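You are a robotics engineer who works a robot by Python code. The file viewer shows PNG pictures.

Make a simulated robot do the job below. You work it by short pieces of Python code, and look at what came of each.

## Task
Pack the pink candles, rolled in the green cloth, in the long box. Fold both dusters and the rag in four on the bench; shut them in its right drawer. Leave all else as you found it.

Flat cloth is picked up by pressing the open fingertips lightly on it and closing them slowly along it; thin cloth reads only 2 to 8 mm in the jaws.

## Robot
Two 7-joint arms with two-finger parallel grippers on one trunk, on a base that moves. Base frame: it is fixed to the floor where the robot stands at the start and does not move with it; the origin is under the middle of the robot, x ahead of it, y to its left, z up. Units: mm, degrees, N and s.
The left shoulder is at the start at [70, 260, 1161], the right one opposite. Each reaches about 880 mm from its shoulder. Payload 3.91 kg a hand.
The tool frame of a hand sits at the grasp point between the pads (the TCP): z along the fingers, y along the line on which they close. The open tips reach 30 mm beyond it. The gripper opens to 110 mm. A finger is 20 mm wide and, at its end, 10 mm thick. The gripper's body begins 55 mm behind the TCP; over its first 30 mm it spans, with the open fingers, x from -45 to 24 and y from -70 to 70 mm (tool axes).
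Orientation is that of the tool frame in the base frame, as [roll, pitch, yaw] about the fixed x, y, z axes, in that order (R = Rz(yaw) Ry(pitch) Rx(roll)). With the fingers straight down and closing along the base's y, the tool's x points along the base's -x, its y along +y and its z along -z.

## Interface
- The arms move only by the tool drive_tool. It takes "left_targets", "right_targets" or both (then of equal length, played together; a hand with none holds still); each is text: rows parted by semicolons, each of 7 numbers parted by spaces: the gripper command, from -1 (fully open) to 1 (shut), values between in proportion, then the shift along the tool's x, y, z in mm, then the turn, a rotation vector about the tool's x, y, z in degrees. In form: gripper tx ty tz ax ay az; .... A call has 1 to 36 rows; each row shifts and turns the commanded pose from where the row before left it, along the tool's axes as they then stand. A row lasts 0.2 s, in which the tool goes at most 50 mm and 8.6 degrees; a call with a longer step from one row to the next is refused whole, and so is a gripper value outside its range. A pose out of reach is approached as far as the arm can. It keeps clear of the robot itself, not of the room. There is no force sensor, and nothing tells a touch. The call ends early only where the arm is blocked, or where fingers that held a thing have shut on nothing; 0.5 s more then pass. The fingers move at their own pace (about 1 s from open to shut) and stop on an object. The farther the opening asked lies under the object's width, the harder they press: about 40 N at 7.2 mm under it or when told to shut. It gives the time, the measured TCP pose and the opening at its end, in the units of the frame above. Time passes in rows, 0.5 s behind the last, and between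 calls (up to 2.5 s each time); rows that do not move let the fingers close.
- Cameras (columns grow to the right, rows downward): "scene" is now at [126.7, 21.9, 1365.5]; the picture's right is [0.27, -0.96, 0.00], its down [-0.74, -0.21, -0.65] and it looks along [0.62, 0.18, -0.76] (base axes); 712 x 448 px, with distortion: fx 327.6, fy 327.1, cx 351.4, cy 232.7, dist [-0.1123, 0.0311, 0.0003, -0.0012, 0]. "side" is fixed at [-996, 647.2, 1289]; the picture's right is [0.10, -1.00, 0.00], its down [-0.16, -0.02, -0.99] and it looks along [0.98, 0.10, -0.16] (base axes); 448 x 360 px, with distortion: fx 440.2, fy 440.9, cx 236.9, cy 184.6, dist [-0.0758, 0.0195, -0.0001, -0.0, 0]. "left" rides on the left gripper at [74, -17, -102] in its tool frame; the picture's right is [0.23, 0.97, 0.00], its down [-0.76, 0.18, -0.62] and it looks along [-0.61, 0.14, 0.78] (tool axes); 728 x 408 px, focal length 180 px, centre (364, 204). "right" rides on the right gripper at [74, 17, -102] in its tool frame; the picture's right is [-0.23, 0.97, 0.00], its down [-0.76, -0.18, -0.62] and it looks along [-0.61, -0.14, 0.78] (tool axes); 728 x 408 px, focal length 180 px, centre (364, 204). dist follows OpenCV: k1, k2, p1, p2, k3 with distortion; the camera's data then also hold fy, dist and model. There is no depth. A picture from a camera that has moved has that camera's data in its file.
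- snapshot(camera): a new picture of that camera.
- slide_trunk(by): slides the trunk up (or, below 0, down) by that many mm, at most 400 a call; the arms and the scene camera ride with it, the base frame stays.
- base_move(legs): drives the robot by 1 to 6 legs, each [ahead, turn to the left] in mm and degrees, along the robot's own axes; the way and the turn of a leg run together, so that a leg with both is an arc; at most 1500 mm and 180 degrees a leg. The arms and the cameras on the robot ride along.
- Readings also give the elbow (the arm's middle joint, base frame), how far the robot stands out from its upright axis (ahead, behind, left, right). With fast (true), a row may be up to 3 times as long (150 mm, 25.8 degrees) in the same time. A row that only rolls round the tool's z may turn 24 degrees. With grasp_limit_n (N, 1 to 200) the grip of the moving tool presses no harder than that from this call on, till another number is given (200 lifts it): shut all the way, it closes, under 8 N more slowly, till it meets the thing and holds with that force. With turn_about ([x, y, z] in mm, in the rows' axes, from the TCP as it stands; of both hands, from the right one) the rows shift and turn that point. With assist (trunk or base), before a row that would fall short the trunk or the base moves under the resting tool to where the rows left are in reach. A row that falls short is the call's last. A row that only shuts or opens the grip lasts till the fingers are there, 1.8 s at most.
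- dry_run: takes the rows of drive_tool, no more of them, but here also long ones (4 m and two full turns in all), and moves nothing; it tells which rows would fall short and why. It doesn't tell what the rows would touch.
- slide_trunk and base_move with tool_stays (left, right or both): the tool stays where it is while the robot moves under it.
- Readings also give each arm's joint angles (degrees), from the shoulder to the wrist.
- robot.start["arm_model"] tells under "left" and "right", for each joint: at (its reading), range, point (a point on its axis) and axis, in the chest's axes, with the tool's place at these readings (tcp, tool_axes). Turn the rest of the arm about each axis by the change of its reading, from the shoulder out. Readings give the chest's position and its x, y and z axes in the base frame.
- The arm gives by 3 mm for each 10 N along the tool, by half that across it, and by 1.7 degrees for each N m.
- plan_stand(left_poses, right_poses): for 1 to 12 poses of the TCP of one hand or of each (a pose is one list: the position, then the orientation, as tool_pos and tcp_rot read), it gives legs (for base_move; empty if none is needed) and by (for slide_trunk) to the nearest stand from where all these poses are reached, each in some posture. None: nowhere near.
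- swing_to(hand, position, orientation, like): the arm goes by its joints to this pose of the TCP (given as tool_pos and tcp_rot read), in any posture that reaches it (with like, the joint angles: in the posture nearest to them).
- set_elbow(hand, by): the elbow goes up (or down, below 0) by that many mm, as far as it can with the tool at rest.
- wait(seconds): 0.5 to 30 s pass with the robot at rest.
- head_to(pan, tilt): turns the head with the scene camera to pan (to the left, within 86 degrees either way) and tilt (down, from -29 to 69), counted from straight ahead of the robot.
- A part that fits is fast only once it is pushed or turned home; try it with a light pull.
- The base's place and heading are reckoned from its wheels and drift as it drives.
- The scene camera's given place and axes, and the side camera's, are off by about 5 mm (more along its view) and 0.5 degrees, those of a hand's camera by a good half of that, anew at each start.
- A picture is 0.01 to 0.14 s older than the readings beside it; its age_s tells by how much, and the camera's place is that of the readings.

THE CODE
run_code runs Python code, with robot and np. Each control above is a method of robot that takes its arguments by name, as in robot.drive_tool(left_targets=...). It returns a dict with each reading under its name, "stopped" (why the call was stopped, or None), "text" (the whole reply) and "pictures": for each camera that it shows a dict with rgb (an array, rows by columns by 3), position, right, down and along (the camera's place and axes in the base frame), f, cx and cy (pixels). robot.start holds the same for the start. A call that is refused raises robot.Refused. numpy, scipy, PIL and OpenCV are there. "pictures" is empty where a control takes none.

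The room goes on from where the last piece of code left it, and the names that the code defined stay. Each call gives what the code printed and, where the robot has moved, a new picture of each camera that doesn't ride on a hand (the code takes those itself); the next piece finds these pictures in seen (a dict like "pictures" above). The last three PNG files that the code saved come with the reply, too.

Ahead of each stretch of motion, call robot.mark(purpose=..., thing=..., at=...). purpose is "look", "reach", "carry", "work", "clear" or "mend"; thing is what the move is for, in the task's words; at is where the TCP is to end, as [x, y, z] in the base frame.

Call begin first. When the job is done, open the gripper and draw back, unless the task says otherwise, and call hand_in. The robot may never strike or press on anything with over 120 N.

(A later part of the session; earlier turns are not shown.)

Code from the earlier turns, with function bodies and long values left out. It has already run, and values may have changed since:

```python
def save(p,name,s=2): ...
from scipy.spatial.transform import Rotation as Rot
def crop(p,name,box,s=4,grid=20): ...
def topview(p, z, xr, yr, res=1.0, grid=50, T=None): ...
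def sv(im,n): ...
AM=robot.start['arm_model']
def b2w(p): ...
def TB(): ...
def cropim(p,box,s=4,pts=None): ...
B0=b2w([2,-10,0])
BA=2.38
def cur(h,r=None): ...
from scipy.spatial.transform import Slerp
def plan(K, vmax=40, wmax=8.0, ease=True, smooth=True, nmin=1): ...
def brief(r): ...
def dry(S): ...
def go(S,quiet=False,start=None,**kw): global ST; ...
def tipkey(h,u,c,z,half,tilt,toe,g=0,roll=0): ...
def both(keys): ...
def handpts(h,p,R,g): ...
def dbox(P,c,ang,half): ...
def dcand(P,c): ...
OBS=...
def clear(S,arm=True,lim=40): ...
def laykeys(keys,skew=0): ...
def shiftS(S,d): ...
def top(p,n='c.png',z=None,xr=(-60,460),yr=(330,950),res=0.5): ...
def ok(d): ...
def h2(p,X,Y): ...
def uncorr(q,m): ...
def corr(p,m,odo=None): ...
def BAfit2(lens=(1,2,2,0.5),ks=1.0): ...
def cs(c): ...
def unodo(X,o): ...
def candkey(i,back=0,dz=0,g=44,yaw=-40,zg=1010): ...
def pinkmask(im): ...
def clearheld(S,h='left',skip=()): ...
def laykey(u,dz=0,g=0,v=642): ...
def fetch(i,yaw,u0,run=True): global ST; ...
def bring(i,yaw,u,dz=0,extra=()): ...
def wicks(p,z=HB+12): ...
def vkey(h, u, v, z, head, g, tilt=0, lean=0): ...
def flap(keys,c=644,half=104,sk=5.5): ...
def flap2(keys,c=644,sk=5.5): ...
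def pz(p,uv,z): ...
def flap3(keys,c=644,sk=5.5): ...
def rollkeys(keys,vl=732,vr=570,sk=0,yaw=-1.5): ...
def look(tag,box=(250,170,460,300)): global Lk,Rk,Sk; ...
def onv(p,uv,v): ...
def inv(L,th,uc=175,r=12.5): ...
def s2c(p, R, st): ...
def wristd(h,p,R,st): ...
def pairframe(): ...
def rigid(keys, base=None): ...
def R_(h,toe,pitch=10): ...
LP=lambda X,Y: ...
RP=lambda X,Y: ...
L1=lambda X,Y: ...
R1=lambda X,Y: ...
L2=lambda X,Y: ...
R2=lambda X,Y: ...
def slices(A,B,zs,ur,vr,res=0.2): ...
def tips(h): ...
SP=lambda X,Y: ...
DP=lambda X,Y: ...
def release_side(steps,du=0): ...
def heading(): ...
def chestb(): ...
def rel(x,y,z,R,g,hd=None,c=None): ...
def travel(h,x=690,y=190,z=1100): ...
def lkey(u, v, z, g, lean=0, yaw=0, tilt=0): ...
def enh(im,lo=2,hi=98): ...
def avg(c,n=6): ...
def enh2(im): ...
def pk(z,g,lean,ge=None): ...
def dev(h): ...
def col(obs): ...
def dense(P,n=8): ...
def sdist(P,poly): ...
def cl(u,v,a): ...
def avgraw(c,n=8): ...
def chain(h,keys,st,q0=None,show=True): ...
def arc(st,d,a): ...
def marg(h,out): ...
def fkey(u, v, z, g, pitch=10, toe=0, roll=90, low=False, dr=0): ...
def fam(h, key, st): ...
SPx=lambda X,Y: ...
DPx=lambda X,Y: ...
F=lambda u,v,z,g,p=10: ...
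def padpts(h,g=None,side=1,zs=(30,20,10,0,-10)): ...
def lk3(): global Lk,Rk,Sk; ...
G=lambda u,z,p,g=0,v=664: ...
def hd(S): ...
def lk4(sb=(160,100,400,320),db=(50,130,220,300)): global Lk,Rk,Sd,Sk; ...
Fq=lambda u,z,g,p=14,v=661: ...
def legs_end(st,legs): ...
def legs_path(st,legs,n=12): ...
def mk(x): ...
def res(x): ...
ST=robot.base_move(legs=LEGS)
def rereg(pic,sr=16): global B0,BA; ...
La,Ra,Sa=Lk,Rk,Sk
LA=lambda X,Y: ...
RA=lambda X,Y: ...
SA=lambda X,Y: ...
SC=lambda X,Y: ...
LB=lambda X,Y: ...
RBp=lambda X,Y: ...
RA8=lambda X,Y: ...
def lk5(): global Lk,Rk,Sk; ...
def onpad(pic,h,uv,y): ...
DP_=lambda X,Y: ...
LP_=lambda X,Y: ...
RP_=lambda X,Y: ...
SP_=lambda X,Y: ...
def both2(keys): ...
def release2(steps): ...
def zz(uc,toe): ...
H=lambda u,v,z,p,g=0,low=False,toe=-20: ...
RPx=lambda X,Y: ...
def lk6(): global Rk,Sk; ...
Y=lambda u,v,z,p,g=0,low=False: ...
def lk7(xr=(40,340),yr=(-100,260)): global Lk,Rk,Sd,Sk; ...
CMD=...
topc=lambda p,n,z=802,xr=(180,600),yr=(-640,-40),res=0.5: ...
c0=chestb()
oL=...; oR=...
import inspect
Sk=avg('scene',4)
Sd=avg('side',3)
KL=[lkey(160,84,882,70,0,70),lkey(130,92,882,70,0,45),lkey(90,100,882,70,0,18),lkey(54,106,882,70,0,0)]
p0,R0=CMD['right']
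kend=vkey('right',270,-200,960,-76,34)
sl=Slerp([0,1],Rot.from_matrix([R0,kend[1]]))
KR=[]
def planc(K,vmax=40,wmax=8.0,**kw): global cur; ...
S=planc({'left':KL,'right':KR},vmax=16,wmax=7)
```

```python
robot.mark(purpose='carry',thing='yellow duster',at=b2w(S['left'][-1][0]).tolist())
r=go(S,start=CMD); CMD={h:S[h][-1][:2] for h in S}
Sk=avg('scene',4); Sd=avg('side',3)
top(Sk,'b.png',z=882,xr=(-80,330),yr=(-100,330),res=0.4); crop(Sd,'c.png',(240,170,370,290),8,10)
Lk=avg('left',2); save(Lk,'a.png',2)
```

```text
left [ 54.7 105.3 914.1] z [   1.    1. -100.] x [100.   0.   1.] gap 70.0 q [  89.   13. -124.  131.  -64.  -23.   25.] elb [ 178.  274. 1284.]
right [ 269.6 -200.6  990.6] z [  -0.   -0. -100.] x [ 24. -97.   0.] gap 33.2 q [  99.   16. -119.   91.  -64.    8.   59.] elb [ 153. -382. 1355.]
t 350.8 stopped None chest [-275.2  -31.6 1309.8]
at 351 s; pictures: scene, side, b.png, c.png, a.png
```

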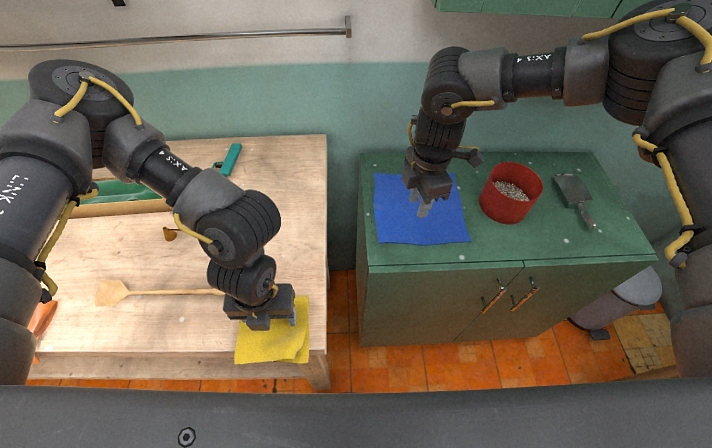

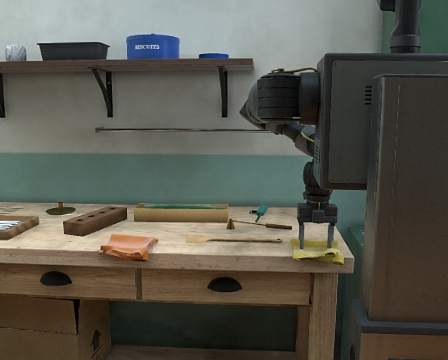

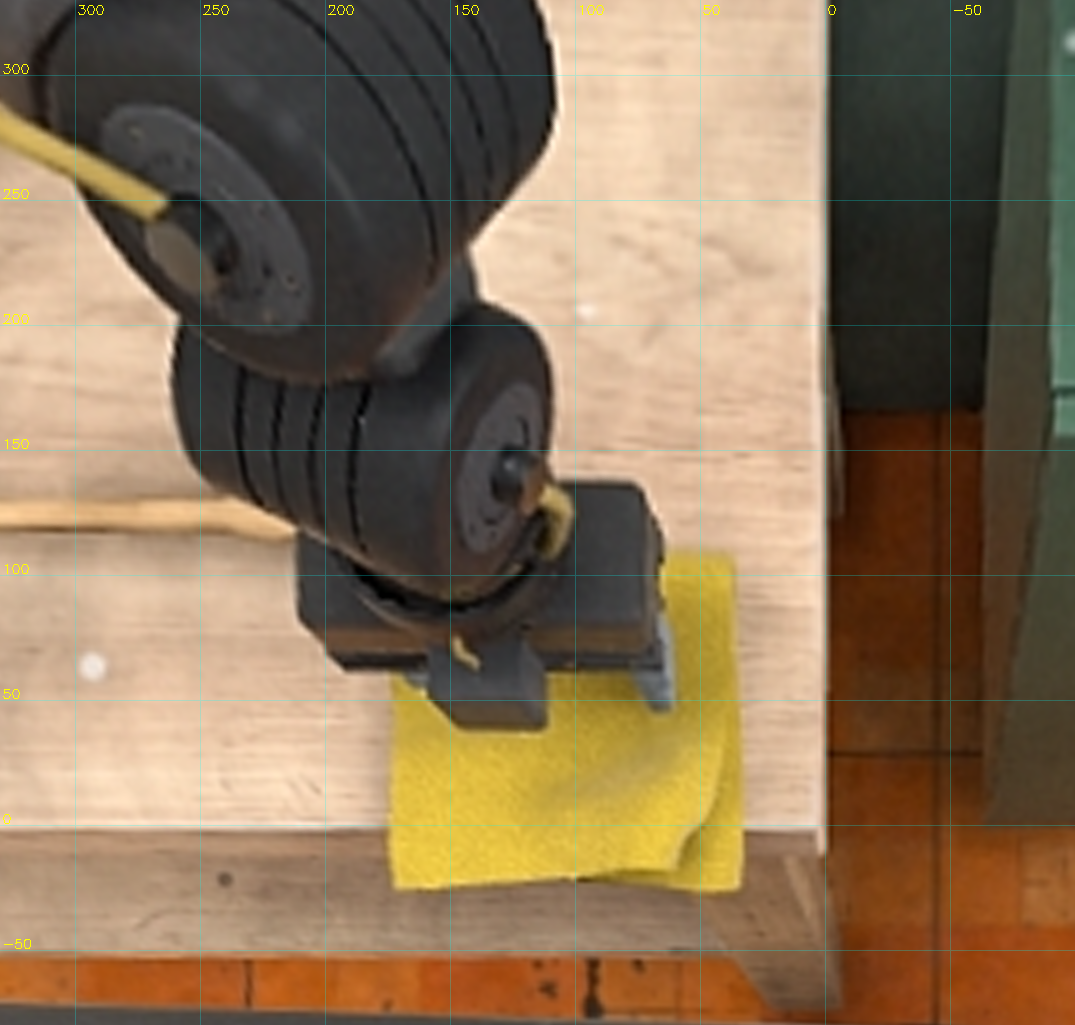

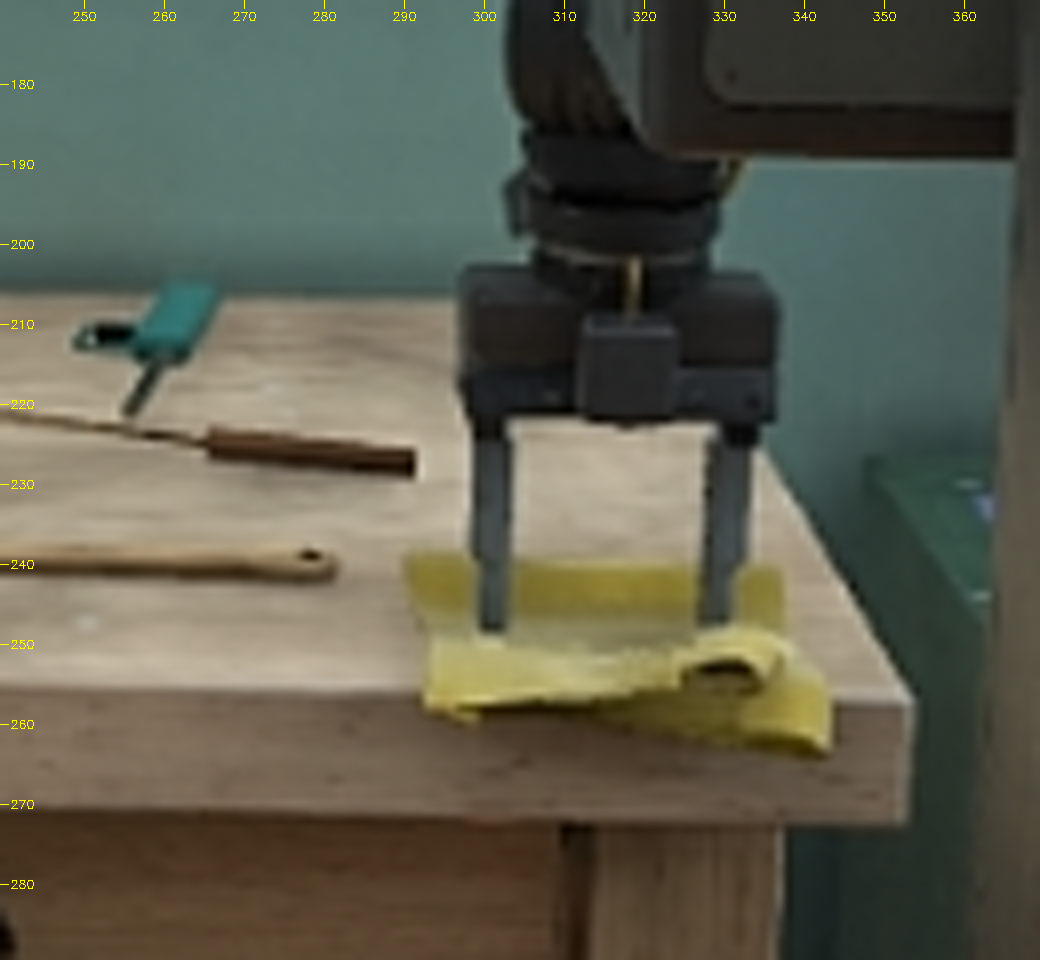

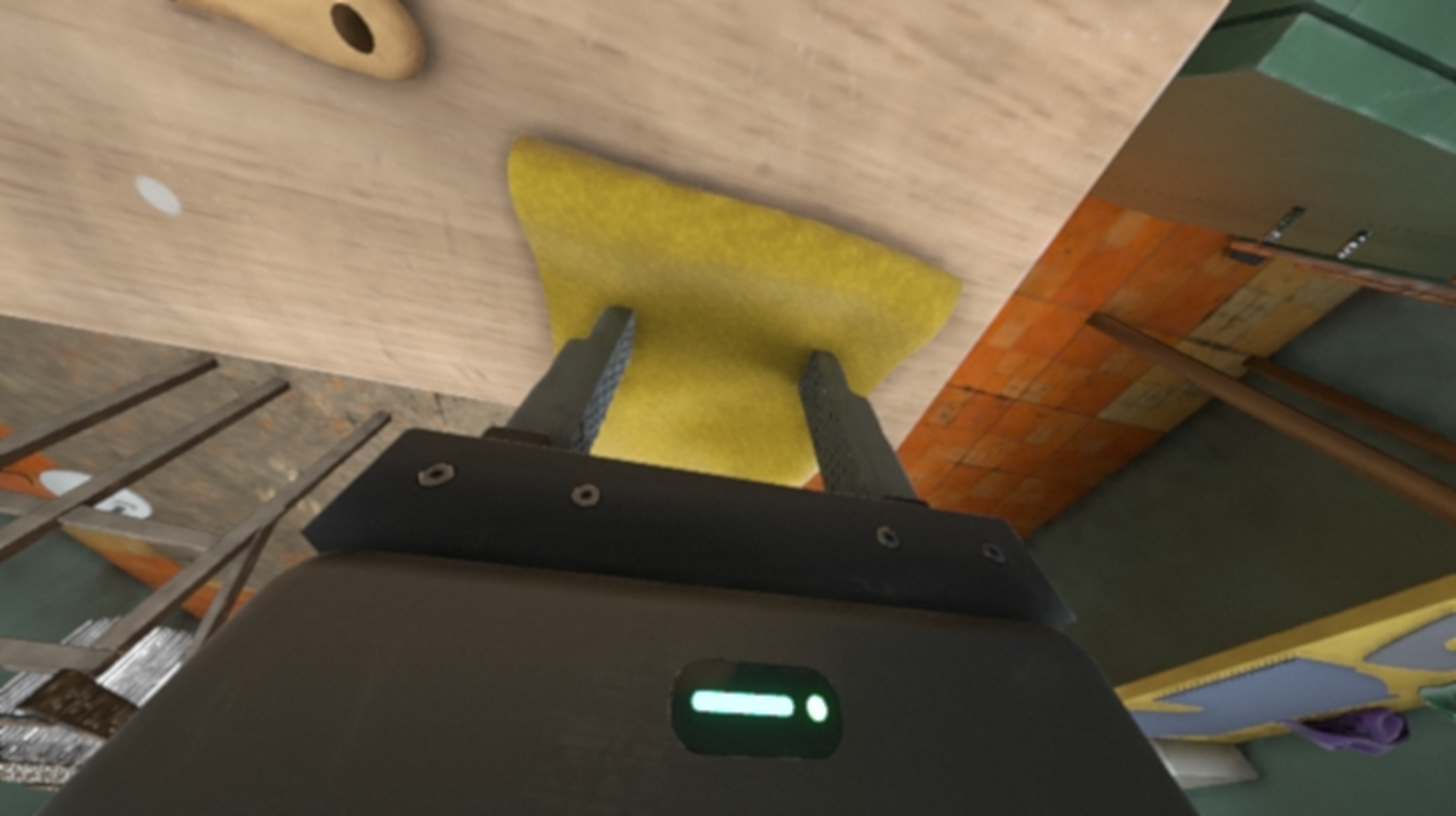

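```python
Rk=avg('right',3); save(Rk,'a.png',2); topc(Rk,'b.png',z=802,xr=(180,600),yr=(-640,-40)); topc(Sk,'c.png')
```

```text
at 351 s; pictures: a.png, b.png, c.png
```

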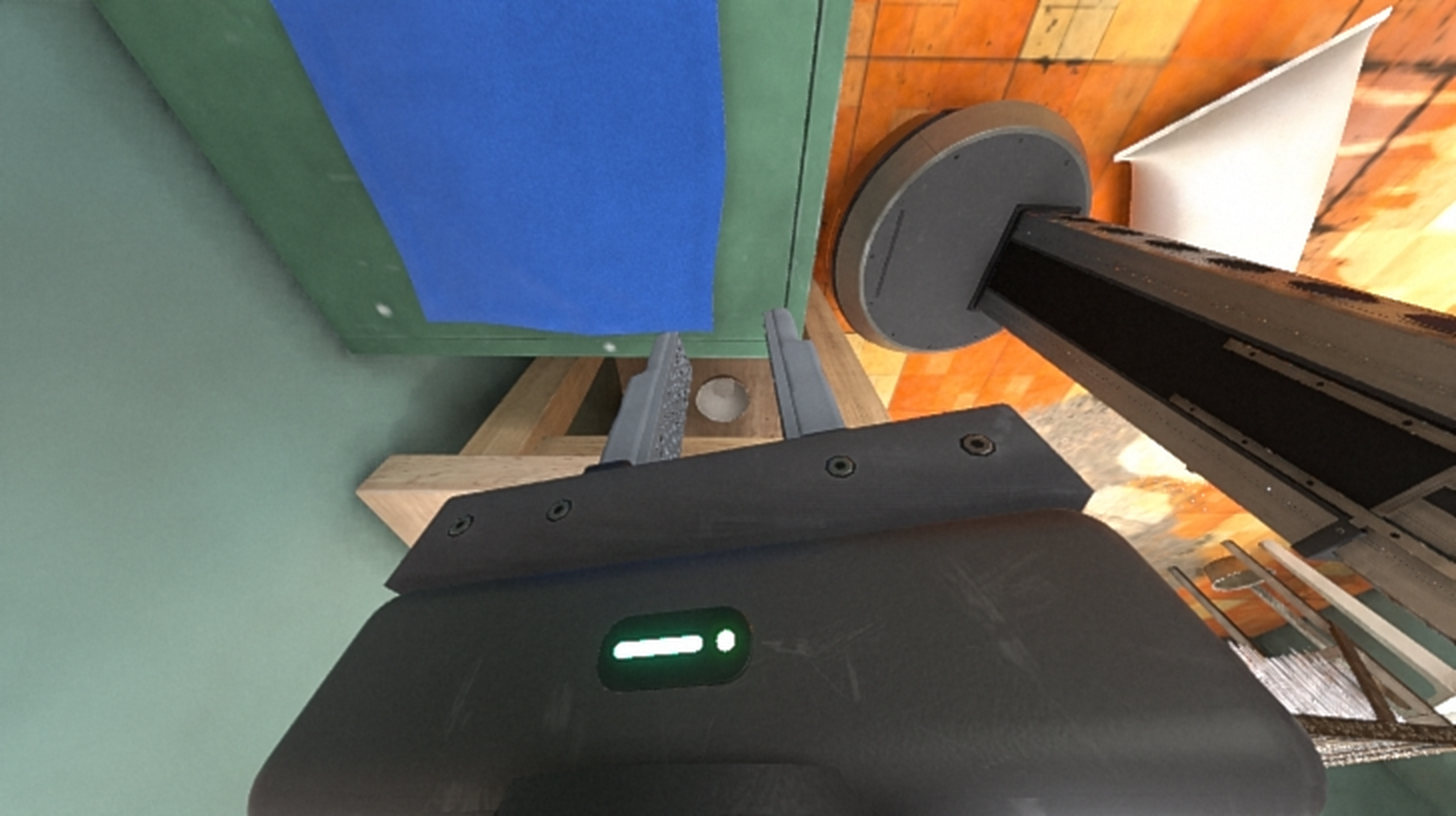

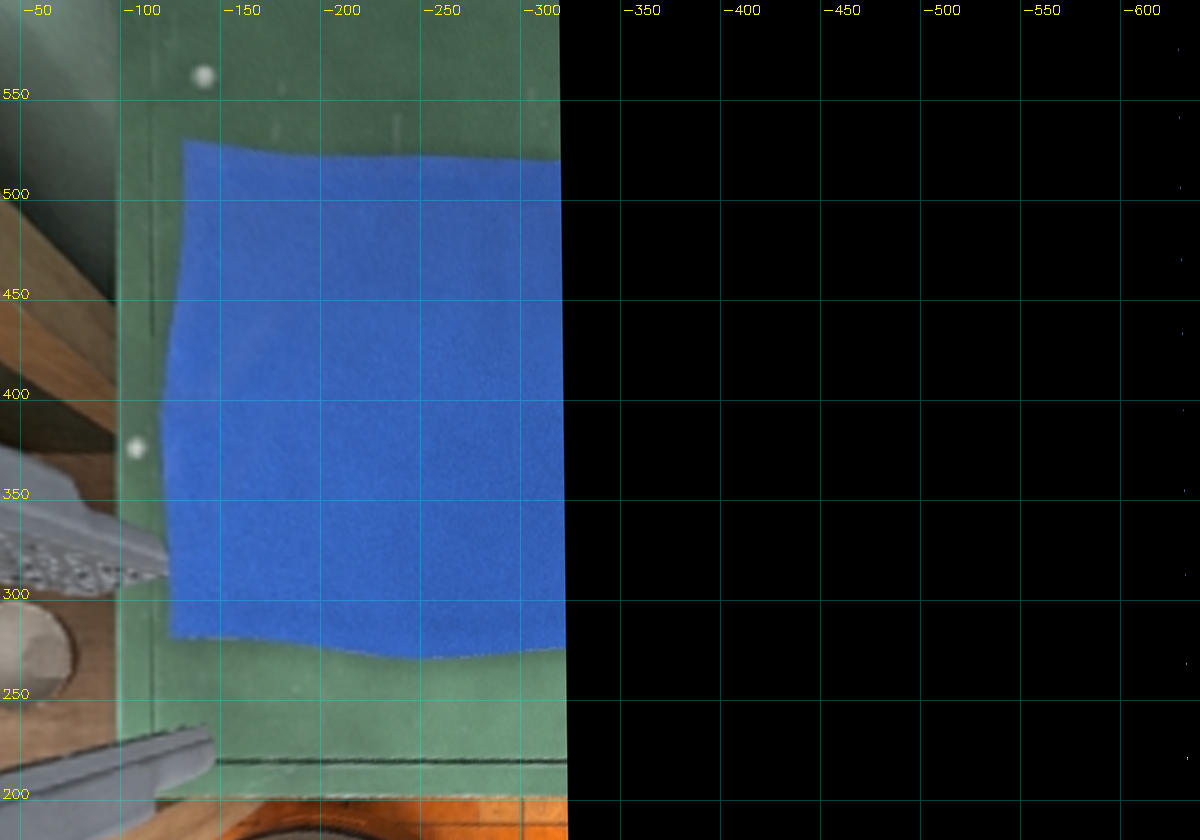

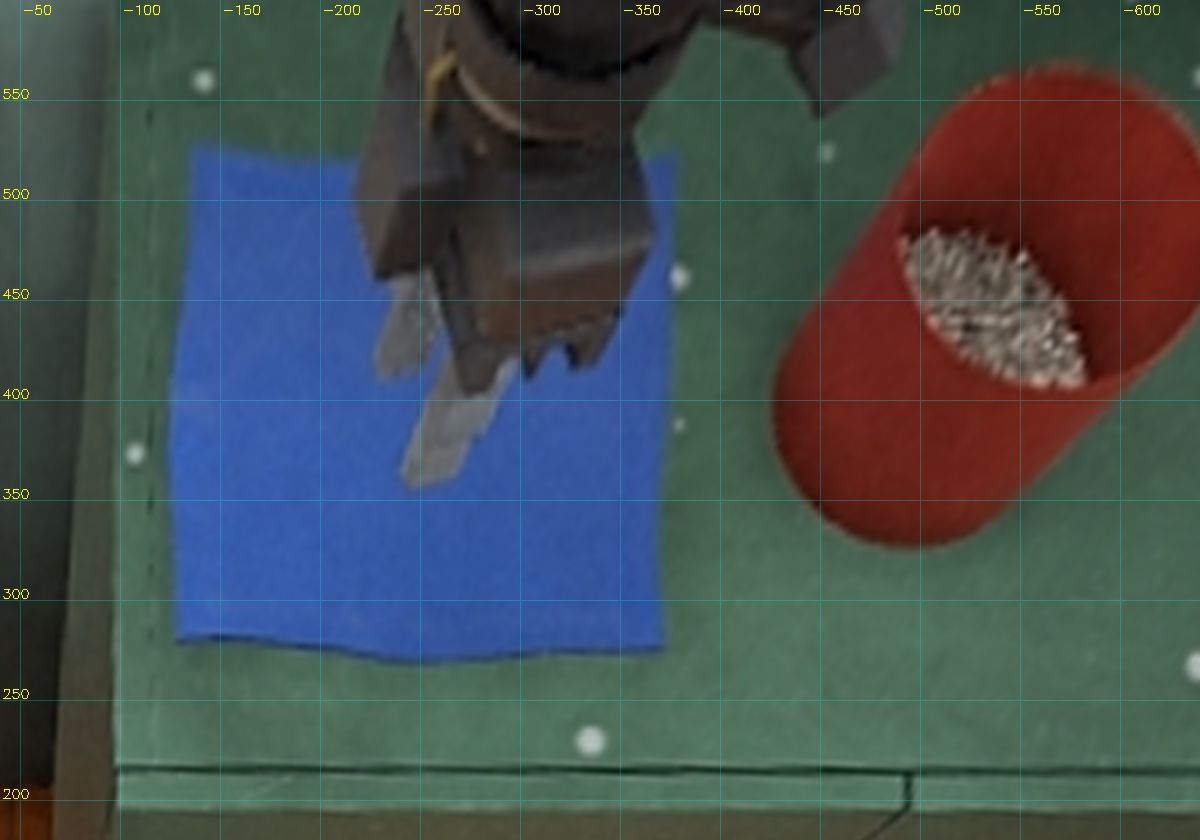

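```python
import linecache
fn=lambda f: f.__code__.co_filename
print(fn(lk7),fn(vkey),fn(lkey),fn(planc),fn(lk6))
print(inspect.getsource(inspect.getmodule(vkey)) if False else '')
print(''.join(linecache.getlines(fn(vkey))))
```

```text
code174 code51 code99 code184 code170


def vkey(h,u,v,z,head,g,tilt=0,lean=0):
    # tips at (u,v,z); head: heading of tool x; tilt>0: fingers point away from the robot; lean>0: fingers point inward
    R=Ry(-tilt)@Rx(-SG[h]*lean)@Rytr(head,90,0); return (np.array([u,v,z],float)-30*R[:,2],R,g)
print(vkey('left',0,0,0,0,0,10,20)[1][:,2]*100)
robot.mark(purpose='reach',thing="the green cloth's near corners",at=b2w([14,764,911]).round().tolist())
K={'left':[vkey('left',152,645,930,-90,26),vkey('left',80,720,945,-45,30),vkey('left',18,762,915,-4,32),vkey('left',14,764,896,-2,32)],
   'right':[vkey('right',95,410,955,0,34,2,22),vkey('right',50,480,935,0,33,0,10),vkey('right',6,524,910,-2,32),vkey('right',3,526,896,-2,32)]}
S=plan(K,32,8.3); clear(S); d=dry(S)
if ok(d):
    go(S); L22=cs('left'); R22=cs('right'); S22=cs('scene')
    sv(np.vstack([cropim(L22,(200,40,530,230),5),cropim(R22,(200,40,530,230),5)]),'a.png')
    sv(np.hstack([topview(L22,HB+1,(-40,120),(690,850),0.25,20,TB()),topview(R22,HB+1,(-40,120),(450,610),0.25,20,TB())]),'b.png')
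at 351 s; pictures: none, as the robot has not moved
```

```python
c0=chestb(); st0=(c0[0],c0[1],c0[2],heading()); print(st0)
OBS['pot']=lambda P:np.maximum(np.linalg.norm(P[:,:2]-[395,-493],axis=1)-70,P[:,2]-917)
for hdg in (-14,-16,-18):
    st=(st0[0],st0[1],st0[2],hdg); print('heading',hdg)
    oL=chain('left',[vkey('left',230,-100,930,90,32),vkey('left',302,-146,815,88,32),vkey('left',302,-146,800,88,32),vkey('left',290,-146,1100,88,32,20,15)],st)
    oR=chain('right',[vkey('right',230,-330,930,-90,32),vkey('right',297,-352,815,-92,32),vkey('right',297,-352,800,-92,32),vkey('right',285,-352,1100,-92,32,20,15)],st)
    print(marg('left',oL),marg('right',oR))
for hdg in (0,8,12):
    st=(st0[0],st0[1],st0[2],hdg); print('heading',hdg)
    ks=[(295,1100,20,15),(345,1050,20,15),(420,975,20,15),(385,962,15,12),(345,925,8,6),(322,884,0,0)]
    o1=chain('left',[vkey('left',u,204,z,90,0,t,l) for u,z,t,l in ks],st,q0=oL[-1][0])
    o2=chain('right',[vkey('right',u,-2,z,-90,0,t,l) for u,z,t,l in ks],st,q0=oR[-1][0])
    print(marg('left',o1),marg('right',o2))
print(AM['left']['range'])
```

```text
0.0 0.0 elb [ 235.  123. 1299.] wr [ 230. -100. 1150.] wr_c [ 504.   74. -160.]
[ 302. -146.  815.] q [  79.   -6. -123.   50.  -58.   11.   77.] err 0.0 0.0 elb [ 194.   34. 1225.] wr [ 302. -146. 1035.] wr_c [ 586.   49. -275.]
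[ 302. -146.  800.] q [  78.   -7. -125.   47.  -57.   12.   76.] err 0.0 0.0 elb [ 188.   28. 1213.] wr [ 302. -146. 1020.] wr_c [ 586.   49. -290.]
[ 290. -146. 1100.] q [ 110.   13. -107.  105.  -64.   -8.  103.] err 0.0 0.0 elb [ 221.  154. 1430.] wr [ 217.  -89. 1300.] wr_c [489.  81. -10.]
[ 230. -330.  930.] q [  96.   13. -121.   83.  -61.    9.   55.] err 0.0 0.0 elb [  63. -462. 1331.] wr [ 230. -330. 1150.] wr_c [ 568. -148. -160.]
[ 297. -352.  815.] q [  81.   -1. -135.   43.  -50.   24.   42.] err 0.0 0.0 elb [  84. -375. 1230.] wr [ 297. -352. 1035.] wr_c [ 638. -150. -275.]
[ 297. -352.  800.] q [  78.   -2. -135.   38.  -50.   25.   40.] err 0.0 0.0 elb [  81. -366. 1213.] wr [ 297. -352. 1020.] wr_c [ 638. -150. -290.]
[ 285. -352. 1100.] q [ 111.   30. -116.   94.  -48.   12.   53.] err 0.0 0.0 elb [ -13. -547. 1421.] wr [ 212. -409. 1300.] wr_c [ 573. -228.  -10.]
(12, np.float64(0.0)) (12, np.float64(0.0))
heading -18
[ 230. -100.  930.] q [  90.   12. -108.   94.  -72.   -1.  101.] err 0.0 0.0 elb [ 244.  122. 1299.] wr [ 230. -100. 1150.] wr_c [ 501.   91. -160.]
[ 302. -146.  815.] q [  80.   -3. -122.   54.  -58.    9.   78.] err 0.0 0.0 elb [ 208.   38. 1227.] wr [ 302. -146. 1035.] wr_c [ 584.   70. -275.]
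[ 302. -146.  800.] q [  78.   -4. -123.   51.  -57.    9.   77.] err 0.0 0.0 elb [ 202.   34. 1215.] wr [ 302. -146. 1020.] wr_c [ 584.   70. -290.]
[ 290. -146. 1100.] q [ 110.   15. -107.  107.  -66.   -8.  105.] err 0.0 0.0 elb [ 230.  154. 1429.] wr [ 217.  -89. 1300.] wr_c [486.  98. -10.]
[ 230. -330.  930.] q [  96.   10. -121.   80.  -61.   10.   53.] err 0.0 0.0 elb [  57. -455. 1330.] wr [ 230. -330. 1150.] wr_c [ 573. -128. -160.]
[ 297. -352.  815.] q [  79.   -5. -136.   36.  -52.   27.   39.] err 0.0 0.0 elb [  75. -359. 1218.] wr [ 297. -352. 1035.] wr_c [ 643. -128. -275.]
[ 297. -352.  800.] q [  76.   -7. -136.   28.  -53.   29.   35.] err 0.0 0.0 elb [  71. -343. 1197.] wr [ 297. -352. 1020.] wr_c [ 643. -128. -290.]
[ 285. -352. 1100.] q [ 109.   27. -113.   91.  -50.   12.   51.] err 0.0 0.0 elb [ -17. -544. 1414.] wr [ 212. -409. 1300.] wr_c [ 580. -208.  -10.]
(12, np.float64(0.0)) (11, np.float64(0.0))
heading 0
[ 295.  204. 1100.] q [ 111.   45. -110.  112.  -58.   -0.   65.] err 0.0 0.0 elb [  69.  474. 1403.] wr [ 222.  261. 1300.] wr_c [497. 293. -10.]
[ 345.  204. 1050.] q [ 104.   40. -112.   99.  -52.   -1.   57.] err 0.0 0.0 elb [  95.  451. 1373.] wr [ 272.  261. 1250.] wr_c [547. 293. -60.]
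[420. 204. 975.] q [  95.   31. -116.   76.  -44.    5.   46.] err 0.0 0.0 elb [ 134.  399. 1323.] wr [ 347.  261. 1175.] wr_c [ 622.  293. -135.]
[385. 204. 962.] q [  95.   31. -116.   80.  -48.    4.   51.] err 0.0 0.0 elb [ 134.  398. 1327.] wr [ 329.  250. 1170.] wr_c [ 604.  281. -140.]
[345. 204. 925.] q [  93.   27. -119.   81.  -54.    4.   55.] err 0.0 0.0 elb [ 144.  377. 1316.] wr [ 314.  227. 1142.] wr_c [ 590.  259. -168.]
[322. 204. 884.] q [  90.   20. -122.   73.  -59.    9.   55.] err 0.0 0.0 elb [ 159.  334. 1293.] wr [ 322.  204. 1104.] wr_c [ 597.  236. -206.]
[ 295.   -2. 1100.] q [ 109.    6. -107.   97.  -58.   -3.   90.] err 0.0 0.0 elb [ 155. -302. 1427.] wr [ 222.  -59. 1300.] wr_c [498. -27. -10.]
[ 345.   -2. 1050.] q [ 103.    4. -112.   85.  -53.   -2.   81.] err 0.0 0.0 elb [ 166. -288. 1387.] wr [ 272.  -59. 1250.] wr_c [548. -27. -60.]
[420.  -2. 975.] q [  94.   -3. -119.   59.  -44.    6.   67.] err 0.0 0.0 elb [ 171. -243. 1322.] wr [ 347.  -59. 1175.] wr_c [ 623.  -27. -135.]
[385.  -2. 962.] q [  94.   -4. -119.   62.  -49.    7.   71.] err 0.0 0.0 elb [ 170. -236. 1323.] wr [ 329.  -48. 1170.] wr_c [ 605.  -16. -140.]
[345.  -2. 925.] q [  92.   -9. -121.   58.  -55.   12.   73.] err 0.0 0.0 elb [ 164. -204. 1305.] wr [ 315.  -25. 1142.] wr_c [ 590.    7. -168.]
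[322.  -2. 884.] q [  86.  -19. -131.   40.  -59.   26.   68.] err 0.0 0.0 elb [ 142. -145. 1266.] wr [ 322.   -2. 1104.] wr_c [ 597.   30. -206.]
(25, np.float64(0.0)) (4, np.float64(0.0))
heading 8
[ 295.  204. 1100.] q [ 109.   33. -110.  104.  -55.    3.   62.] err 0.0 0.0 elb [  48.  458. 1411.] wr [ 222.  261. 1300.] wr_c [533. 221. -10.]
[ 345.  204. 1050.] q [ 103.   28. -112.   90.  -50.    4.   54.] err 0.0 0.0 elb [  76.  432. 1377.] wr [ 272.  261. 1250.] wr_c [583. 214. -60.]
[420. 204. 975.] q [  94.   17. -117.   63.  -42.   12.   44.] err 0.0 0.0 elb [ 113.  369. 1320.] wr [ 347.  261. 1175.] wr_c [ 657.  203. -135.]
[385. 204. 962.] q [  94.   17. -118.   68.  -47.   11.   48.] err 0.0 0.0 elb [ 112.  370. 1324.] wr [ 329.  250. 1170.] wr_c [ 638.  195. -140.]
[345. 204. 925.] q [  93.   14. -121.   69.  -53.   10.   52.] err 0.0 0.0 elb [ 120.  350. 1313.] wr [ 314.  227. 1142.] wr_c [ 620.  174. -168.]
[322. 204. 884.] q [  89.    6. -125.   60.  -58.   16.   51.] err 0.0 0.0 elb [ 131.  302. 1287.] wr [ 322.  204. 1104.] wr_c [ 624.  150. -206.]
[ 295.   -2. 1100.] q [ 111.   15. -109.  107.  -59.   -6.   97.] err 0.0 0.0 elb [ 188. -303. 1436.] wr [ 222.  -59. 1300.] wr_c [489. -96. -10.]
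[ 345.   -2. 1050.] q [ 105.   14. -113.   95.  -54.   -6.   86.] err 0.0 0.0 elb [ 200. -295. 1395.] wr [ 272.  -59. 1250.] wr_c [ 538. -103.  -60.]
[420.  -2. 975.] q [  96.   10. -119.   73.  -44.   -1.   72.] err 0.0 0.0 elb [ 209. -263. 1335.] wr [ 347.  -59. 1175.] wr_c [ 613. -114. -135.]
[385.  -2. 962.] q [  96.    8. -119.   75.  -49.    1.   77.] err 0.0 0.0 elb [ 208. -254. 1335.] wr [ 329.  -48. 1170.] wr_c [ 596. -100. -140.]
[345.  -2. 925.] q [  93.    3. -120.   72.  -55.    5.   80.] err 0.0 0.0 elb [ 205. -223. 1317.] wr [ 315.  -25. 1142.] wr_c [ 585.  -76. -168.]
[322.  -2. 884.] q [  89.   -4. -124.   60.  -59.   16.   76.] err 0.0 0.0 elb [ 194. -176. 1285.] wr [ 322.   -2. 1104.] wr_c [ 596.  -54. -206.]
(22, np.float64(0.0)) (19, np.float64(0.0))
heading 12
[ 295.  204. 1100.] q [ 109.   27. -110.   99.  -53.    5.   60.] err 0.0 0.0 elb [  37.  448. 1413.] wr [ 222.  261. 1300.] wr_c [547. 183. -10.]
[ 345.  204. 1050.] q [ 103.   21. -113.   85.  -49.    7.   53.] err 0.0 0.0 elb [  65.  420. 1378.] wr [ 272.  261. 1250.] wr_c [596. 172. -60.]
[420. 204. 975.] q [  93.    9. -119.   56.  -41.   17.   43.] err 0.0 0.0 elb [ 102.  349. 1316.] wr [ 347.  261. 1175.] wr_c [ 670.  157. -135.]
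[385. 204. 962.] q [  94.   10. -120.   62.  -46.   15.   47.] err 0.0 0.0 elb [ 101.  352. 1322.] wr [ 329.  250. 1170.] wr_c [ 650.  150. -140.]
[345. 204. 925.] q [  93.    7. -122.   63.  -52.   14.   50.] err 0.0 0.0 elb [ 106.  333. 1311.] wr [ 314.  227. 1142.] wr_c [ 630.  130. -168.]
[322. 204. 884.] q [  89.   -2. -129.   52.  -57.   22.   49.] err 0.0 0.0 elb [ 115.  281. 1282.] wr [ 322.  204. 1104.] wr_c [ 633.  106. -206.]
[ 295.   -2. 1100.] q [ 113.   20. -111.  111.  -60.   -7.  100.] err 0.0 0.0 elb [ 203. -302. 1440.] wr [ 222.  -59. 1300.] wr_c [ 481. -130.  -10.]
[ 345.   -2. 1050.] q [ 106.   20. -114.  100.  -54.   -8.   89.] err 0.0 0.0 elb [ 215. -296. 1399.] wr [ 272.  -59. 1250.] wr_c [ 530. -141.  -60.]
[420.  -2. 975.] q [  97.   16. -120.   79.  -44.   -4.   75.] err 0.0 0.0 elb [ 226. -270. 1340.] wr [ 347.  -59. 1175.] wr_c [ 603. -156. -135.]
[385.  -2. 962.] q [  97.   14. -119.   81.  -49.   -2.   79.] err 0.0 0.0 elb [ 225. -259. 1340.] wr [ 329.  -48. 1170.] wr_c [ 588. -141. -140.]
[345.  -2. 925.] q [  94.    9. -121.   78.  -54.    3.   83.] err 0.0 0.0 elb [ 224. -228. 1322.] wr [ 315.  -25. 1142.] wr_c [ 578. -116. -168.]
[322.  -2. 884.] q [  90.    3. -124.   67.  -58.   12.   80.] err 0.0 0.0 elb [ 216. -184. 1292.] wr [ 322.   -2. 1104.] wr_c [ 590.  -95. -206.]
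(18, np.float64(0.0)) (23, np.float64(0.0))
[[-66.0, 170.0], [-23.0, 147.0], [-147.0, 147.0], [2.0, 144.0], [-84.0, 84.0], [-115.0, 115.0], [-172.0, 172.0]]
at 351 s; pictures: none, as the robot has not moved
```

```python
KL=[lkey(54,106,897,70,0,0),lkey(90,92,940,56,0,22),lkey(190,45,955,40,0,72),lkey(250,5,950,32,0,100)]
S=planc({'left':KL},vmax=32,wmax=8.2)
d=dry(S); clear(S); hd({'left':S['left'],'right':[(*cur('right'),34)]*len(S['left'])})
if ok(d['text']):
    robot.mark(purpose='reach',thing='blue rag',at=b2w([302,-146,832]).tolist())
    go(S,start=CMD)
    ST=robot.base_move(legs=[[0,-12.5]]); brief(ST); print(heading())
    Sk=avg('scene',5); save(Sk,'a.png',2)
```

```text
14 rows: every row is in reach
left {'bench': (18.5, 0)} ikerr 0.0 qmin [  91.    4. -124.   87.  -68.  -21.   26.] qmax [  99.   14. -113.  134.  -64.    6.   94.]
hand-hand [248, 240, 230, 220, 202, 186, 172, 161, 151, 141, 132, 123, 116, 112]
left [250.2   4.9 979.6] z [   0.    0. -100.] x [-17.  99.   0.] gap 32.1 q [  95.    4. -114.   87.  -67.    6.   95.] elb [ 182.  212. 1333.]
right [ 270.1 -200.5  990.6] z [   0.   -0. -100.] x [ 25. -97.   0.] gap 33.2 q [  99.   16. -119.   91.  -64.    8.   59.] elb [ 153. -382. 1355.]
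t 354.1 stopped None chest [-274.9  -31.3 1310.4]
left [ 244.8 -109.9  979.5] z [   0.    0. -100.] x [  5. 100.   0.] gap 32.1 q [  95.    4. -114.   87.  -67.    6.   95.] elb [ 224.  108. 1333.]
right [ 220.5 -314.3  990.7] z [   0.   -0. -100.] x [   2. -100.    0.] gap 33.2 q [  99.   16. -119.   91.  -64.    8.   59.] elb [  68. -466. 1355.]
t 355.6 stopped None chest [-275.4  -32.5 1310.3]
-14.150820640540056
at 356 s; pictures: scene, side, a.png
```

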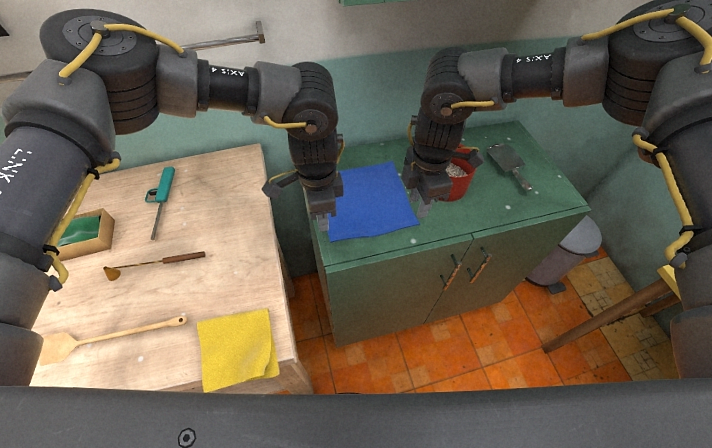

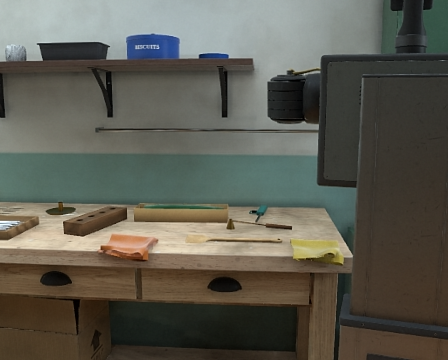

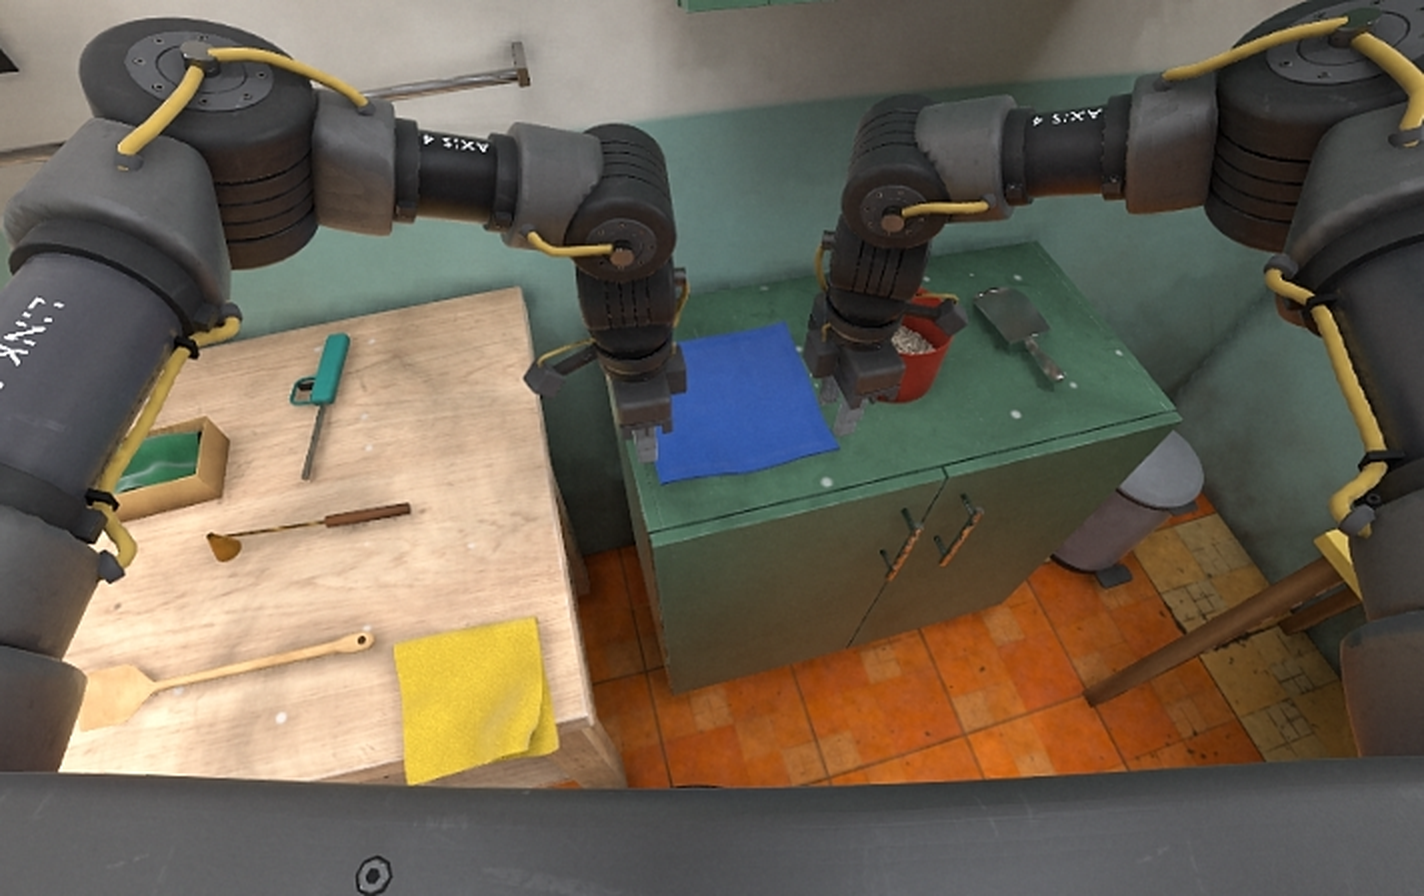

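```python
print(B0,BA)
B0s,BAs=B0.copy(),BA
try: rereg(Sk,8)
except Exception as e: print('err',e)
Lk=avg('left',3); Rk=avg('right',3)
xr,yr=(200,420),(-420,-80)
sv(np.vstack([topview(Lk,802,xr,yr,0.33,20,TB()),topview(Rk,802,xr,yr,0.33,20,TB())]),'a.png'); sv(topview(Sk,802,xr,yr,0.33,20,TB()),'b.png')
sv(np.vstack([cropim(Lk,(100,0,600,250),3),cropim(Rk,(130,0,630,250),3)]),'c.png')
```

```text
[192.  433.7   0. ] 2.2913779746885305
scene 107 [-0.3  0.6] [0.3 0.6]
fit [-0.2  0.3  0.1] 0.32
scene 107 [ 0. -0.] [0.3 0.6]
[191.8 434.    0. ] 2.3432580306797592 [-275.2  -32.6 1310.3] -14.202700696531288
at 356 s; pictures: a.png, b.png, c.png
```

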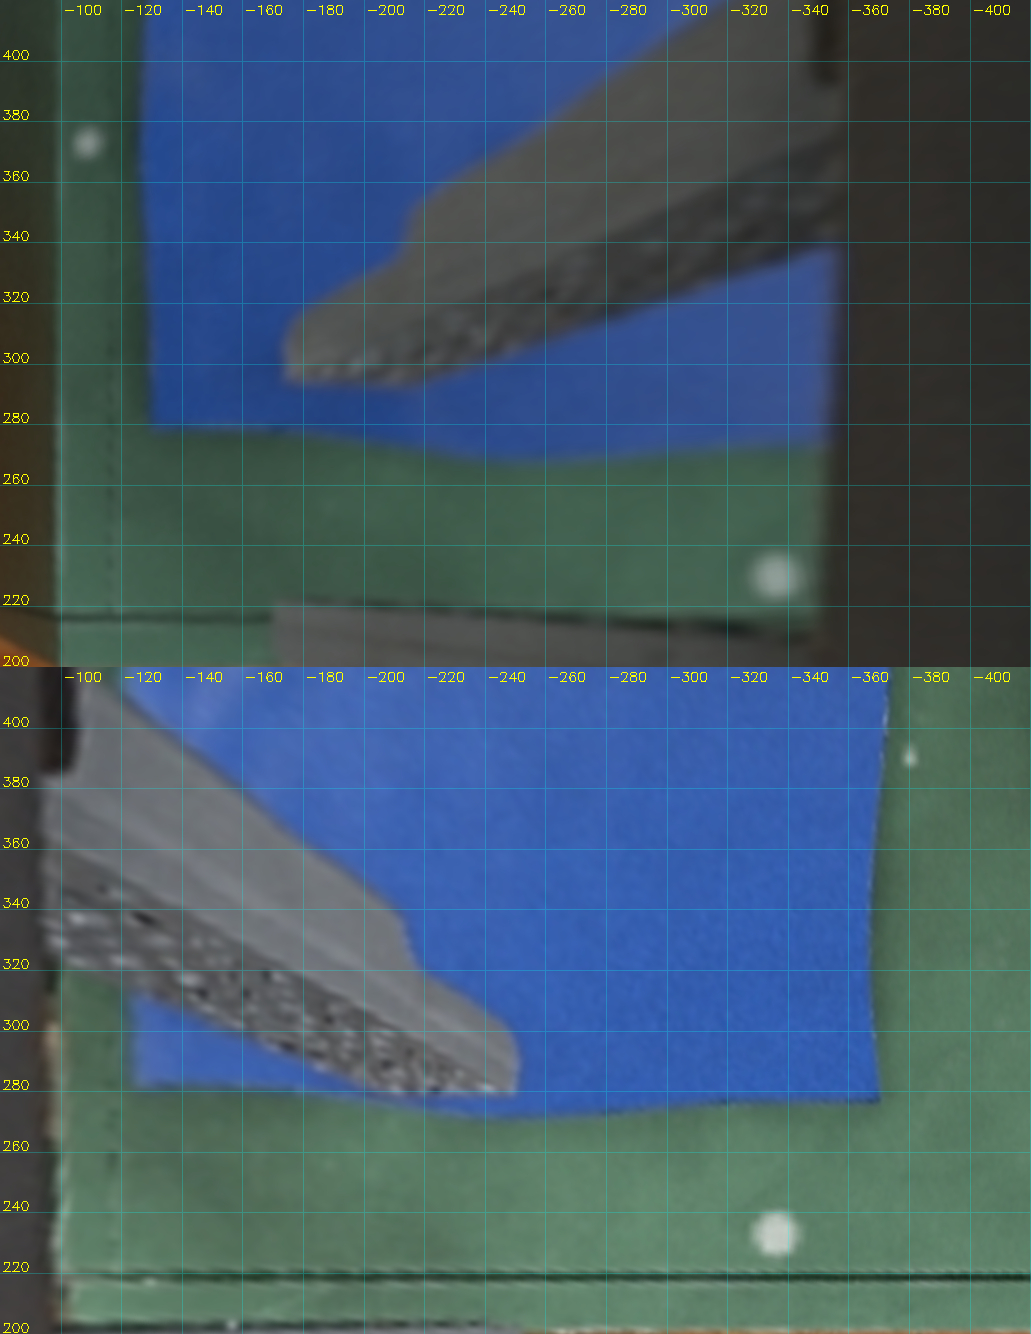

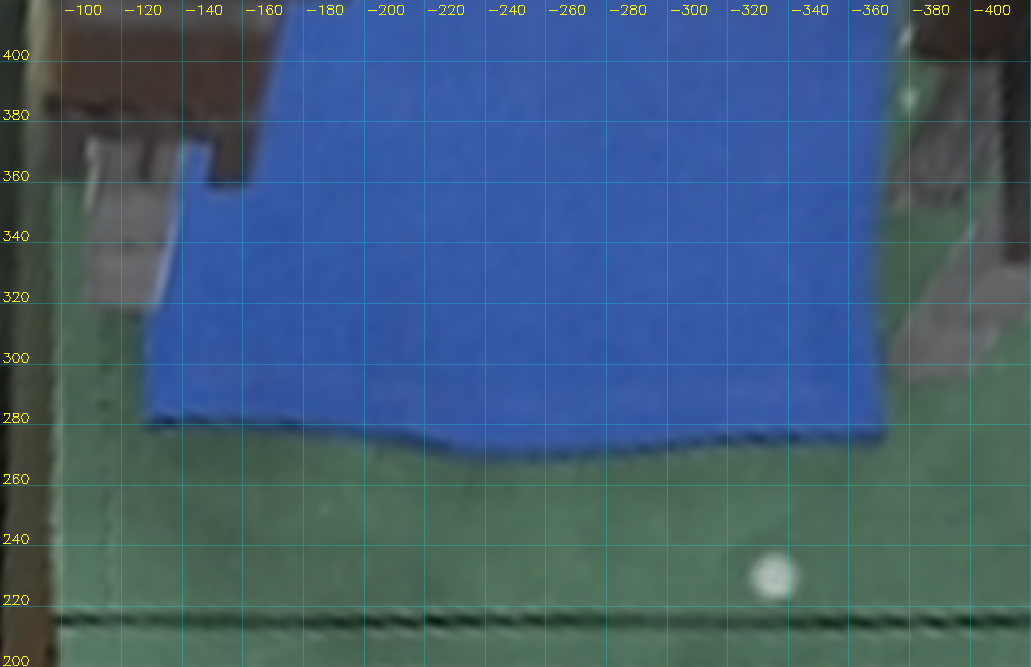

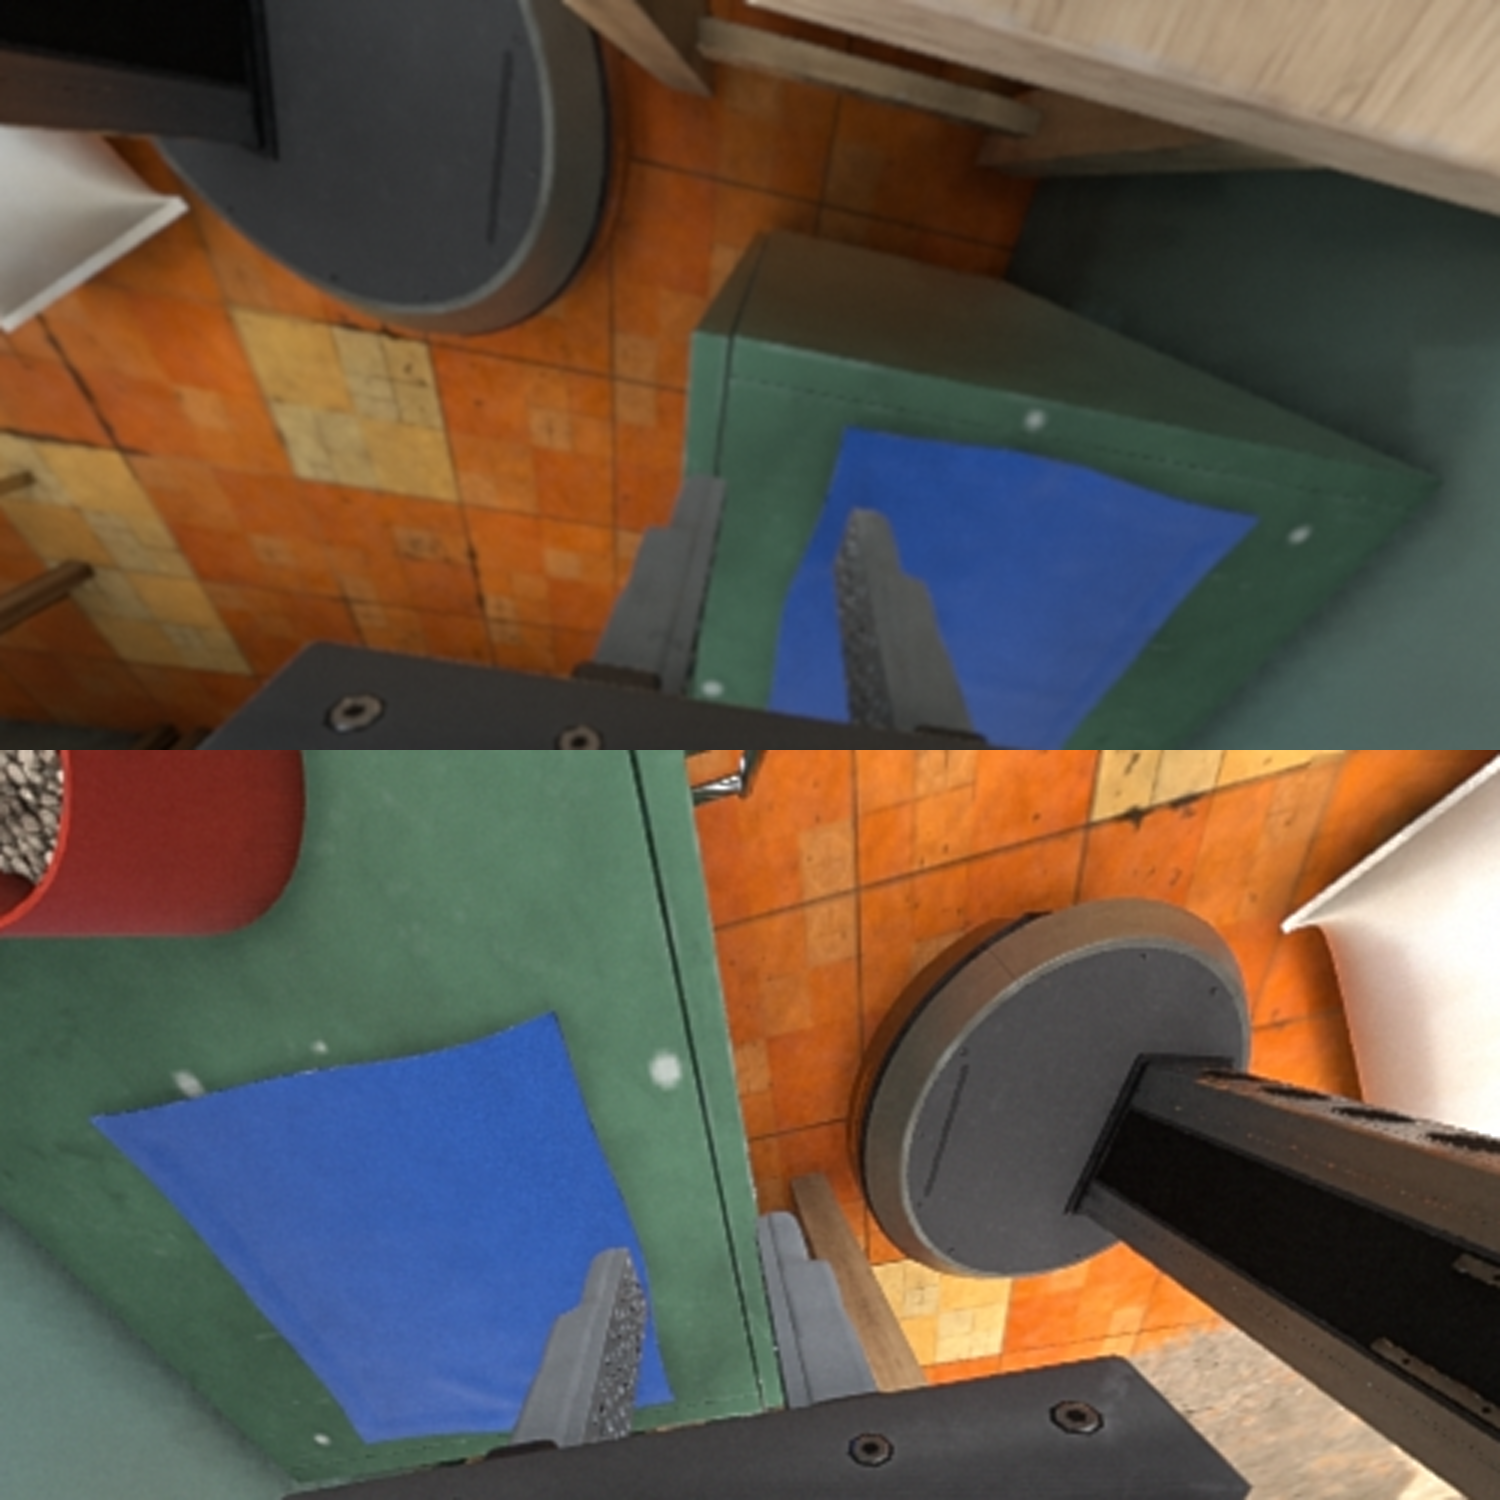

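```python
PL=(302,-146); PR=(298.5,-350)
K={'left':[vkey('left',285,-138,880,89,30),vkey('left',*PL,825,89,30),vkey('left',*PL,812,89,30)],
   'right':[vkey('right',275,-342,885,-91,30),vkey('right',*PR,825,-91,30),vkey('right',*PR,812,-91,30)]}
S=plan(K,30,8)
for z in (806,802.5,801):
    S['left'].append(vkey('left',*PL,z,89,30)); S['right'].append(vkey('right',*PR,z,-91,30))
d=dry(S); clear(S,lim=60)
if ok(d['text']):
    go(S); CMD={h:S[h][-1][:2] for h in S}; dev('left'); dev('right')
    Lk=avg('left',2); Rk=avg('right',2); sv(np.vstack([cropim(Lk,(260,100,470,230),6),cropim(Rk,(260,100,470,230),6)]),'a.png')
```

```text
10 rows: every row is in reach
left {'cab': (-1.0, 9)} ikerr 0.0 qmin [  78.  -11. -128.   43.  -66.    7.   77.] qmax [  94.    3. -115.   84.  -56.   16.   93.]
right {'cab': (-1.0, 9), 'pot': (36.3, 5)} ikerr 0.0 qmin [  79.    1. -132.   42.  -63.    9.   40.] qmax [  98.   15. -120.   87.  -51.   21.   57.]
left [ 302.  -145.5  833.2] z [   0.   -0. -100.] x [  2. 100.   0.] gap 29.3 q [  77.  -11. -126.   42.  -57.   14.   75.] elb [ 176.   24. 1211.]
right [ 298.9 -349.   833.5] z [   0.   -0. -100.] x [  -1. -100.    0.] gap 30.1 q [  77.    2. -124.   39.  -57.   17.   33.] elb [  87. -377. 1209.]
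t 358.2 stopped None chest [-276.   -31.1 1310.8]
left dpos [0.  0.5 2.2] drot(bench axes) [-0.  -0.2  0.1] tip [ 302.1 -145.5  803.2] gap 29.3
right dpos [0.4 1.  2.5] drot(bench axes) [-0.1 -0.2  0.2] tip [ 299.  -349.1  803.5] gap 30.1
at 358 s; pictures: scene, side, a.png
```

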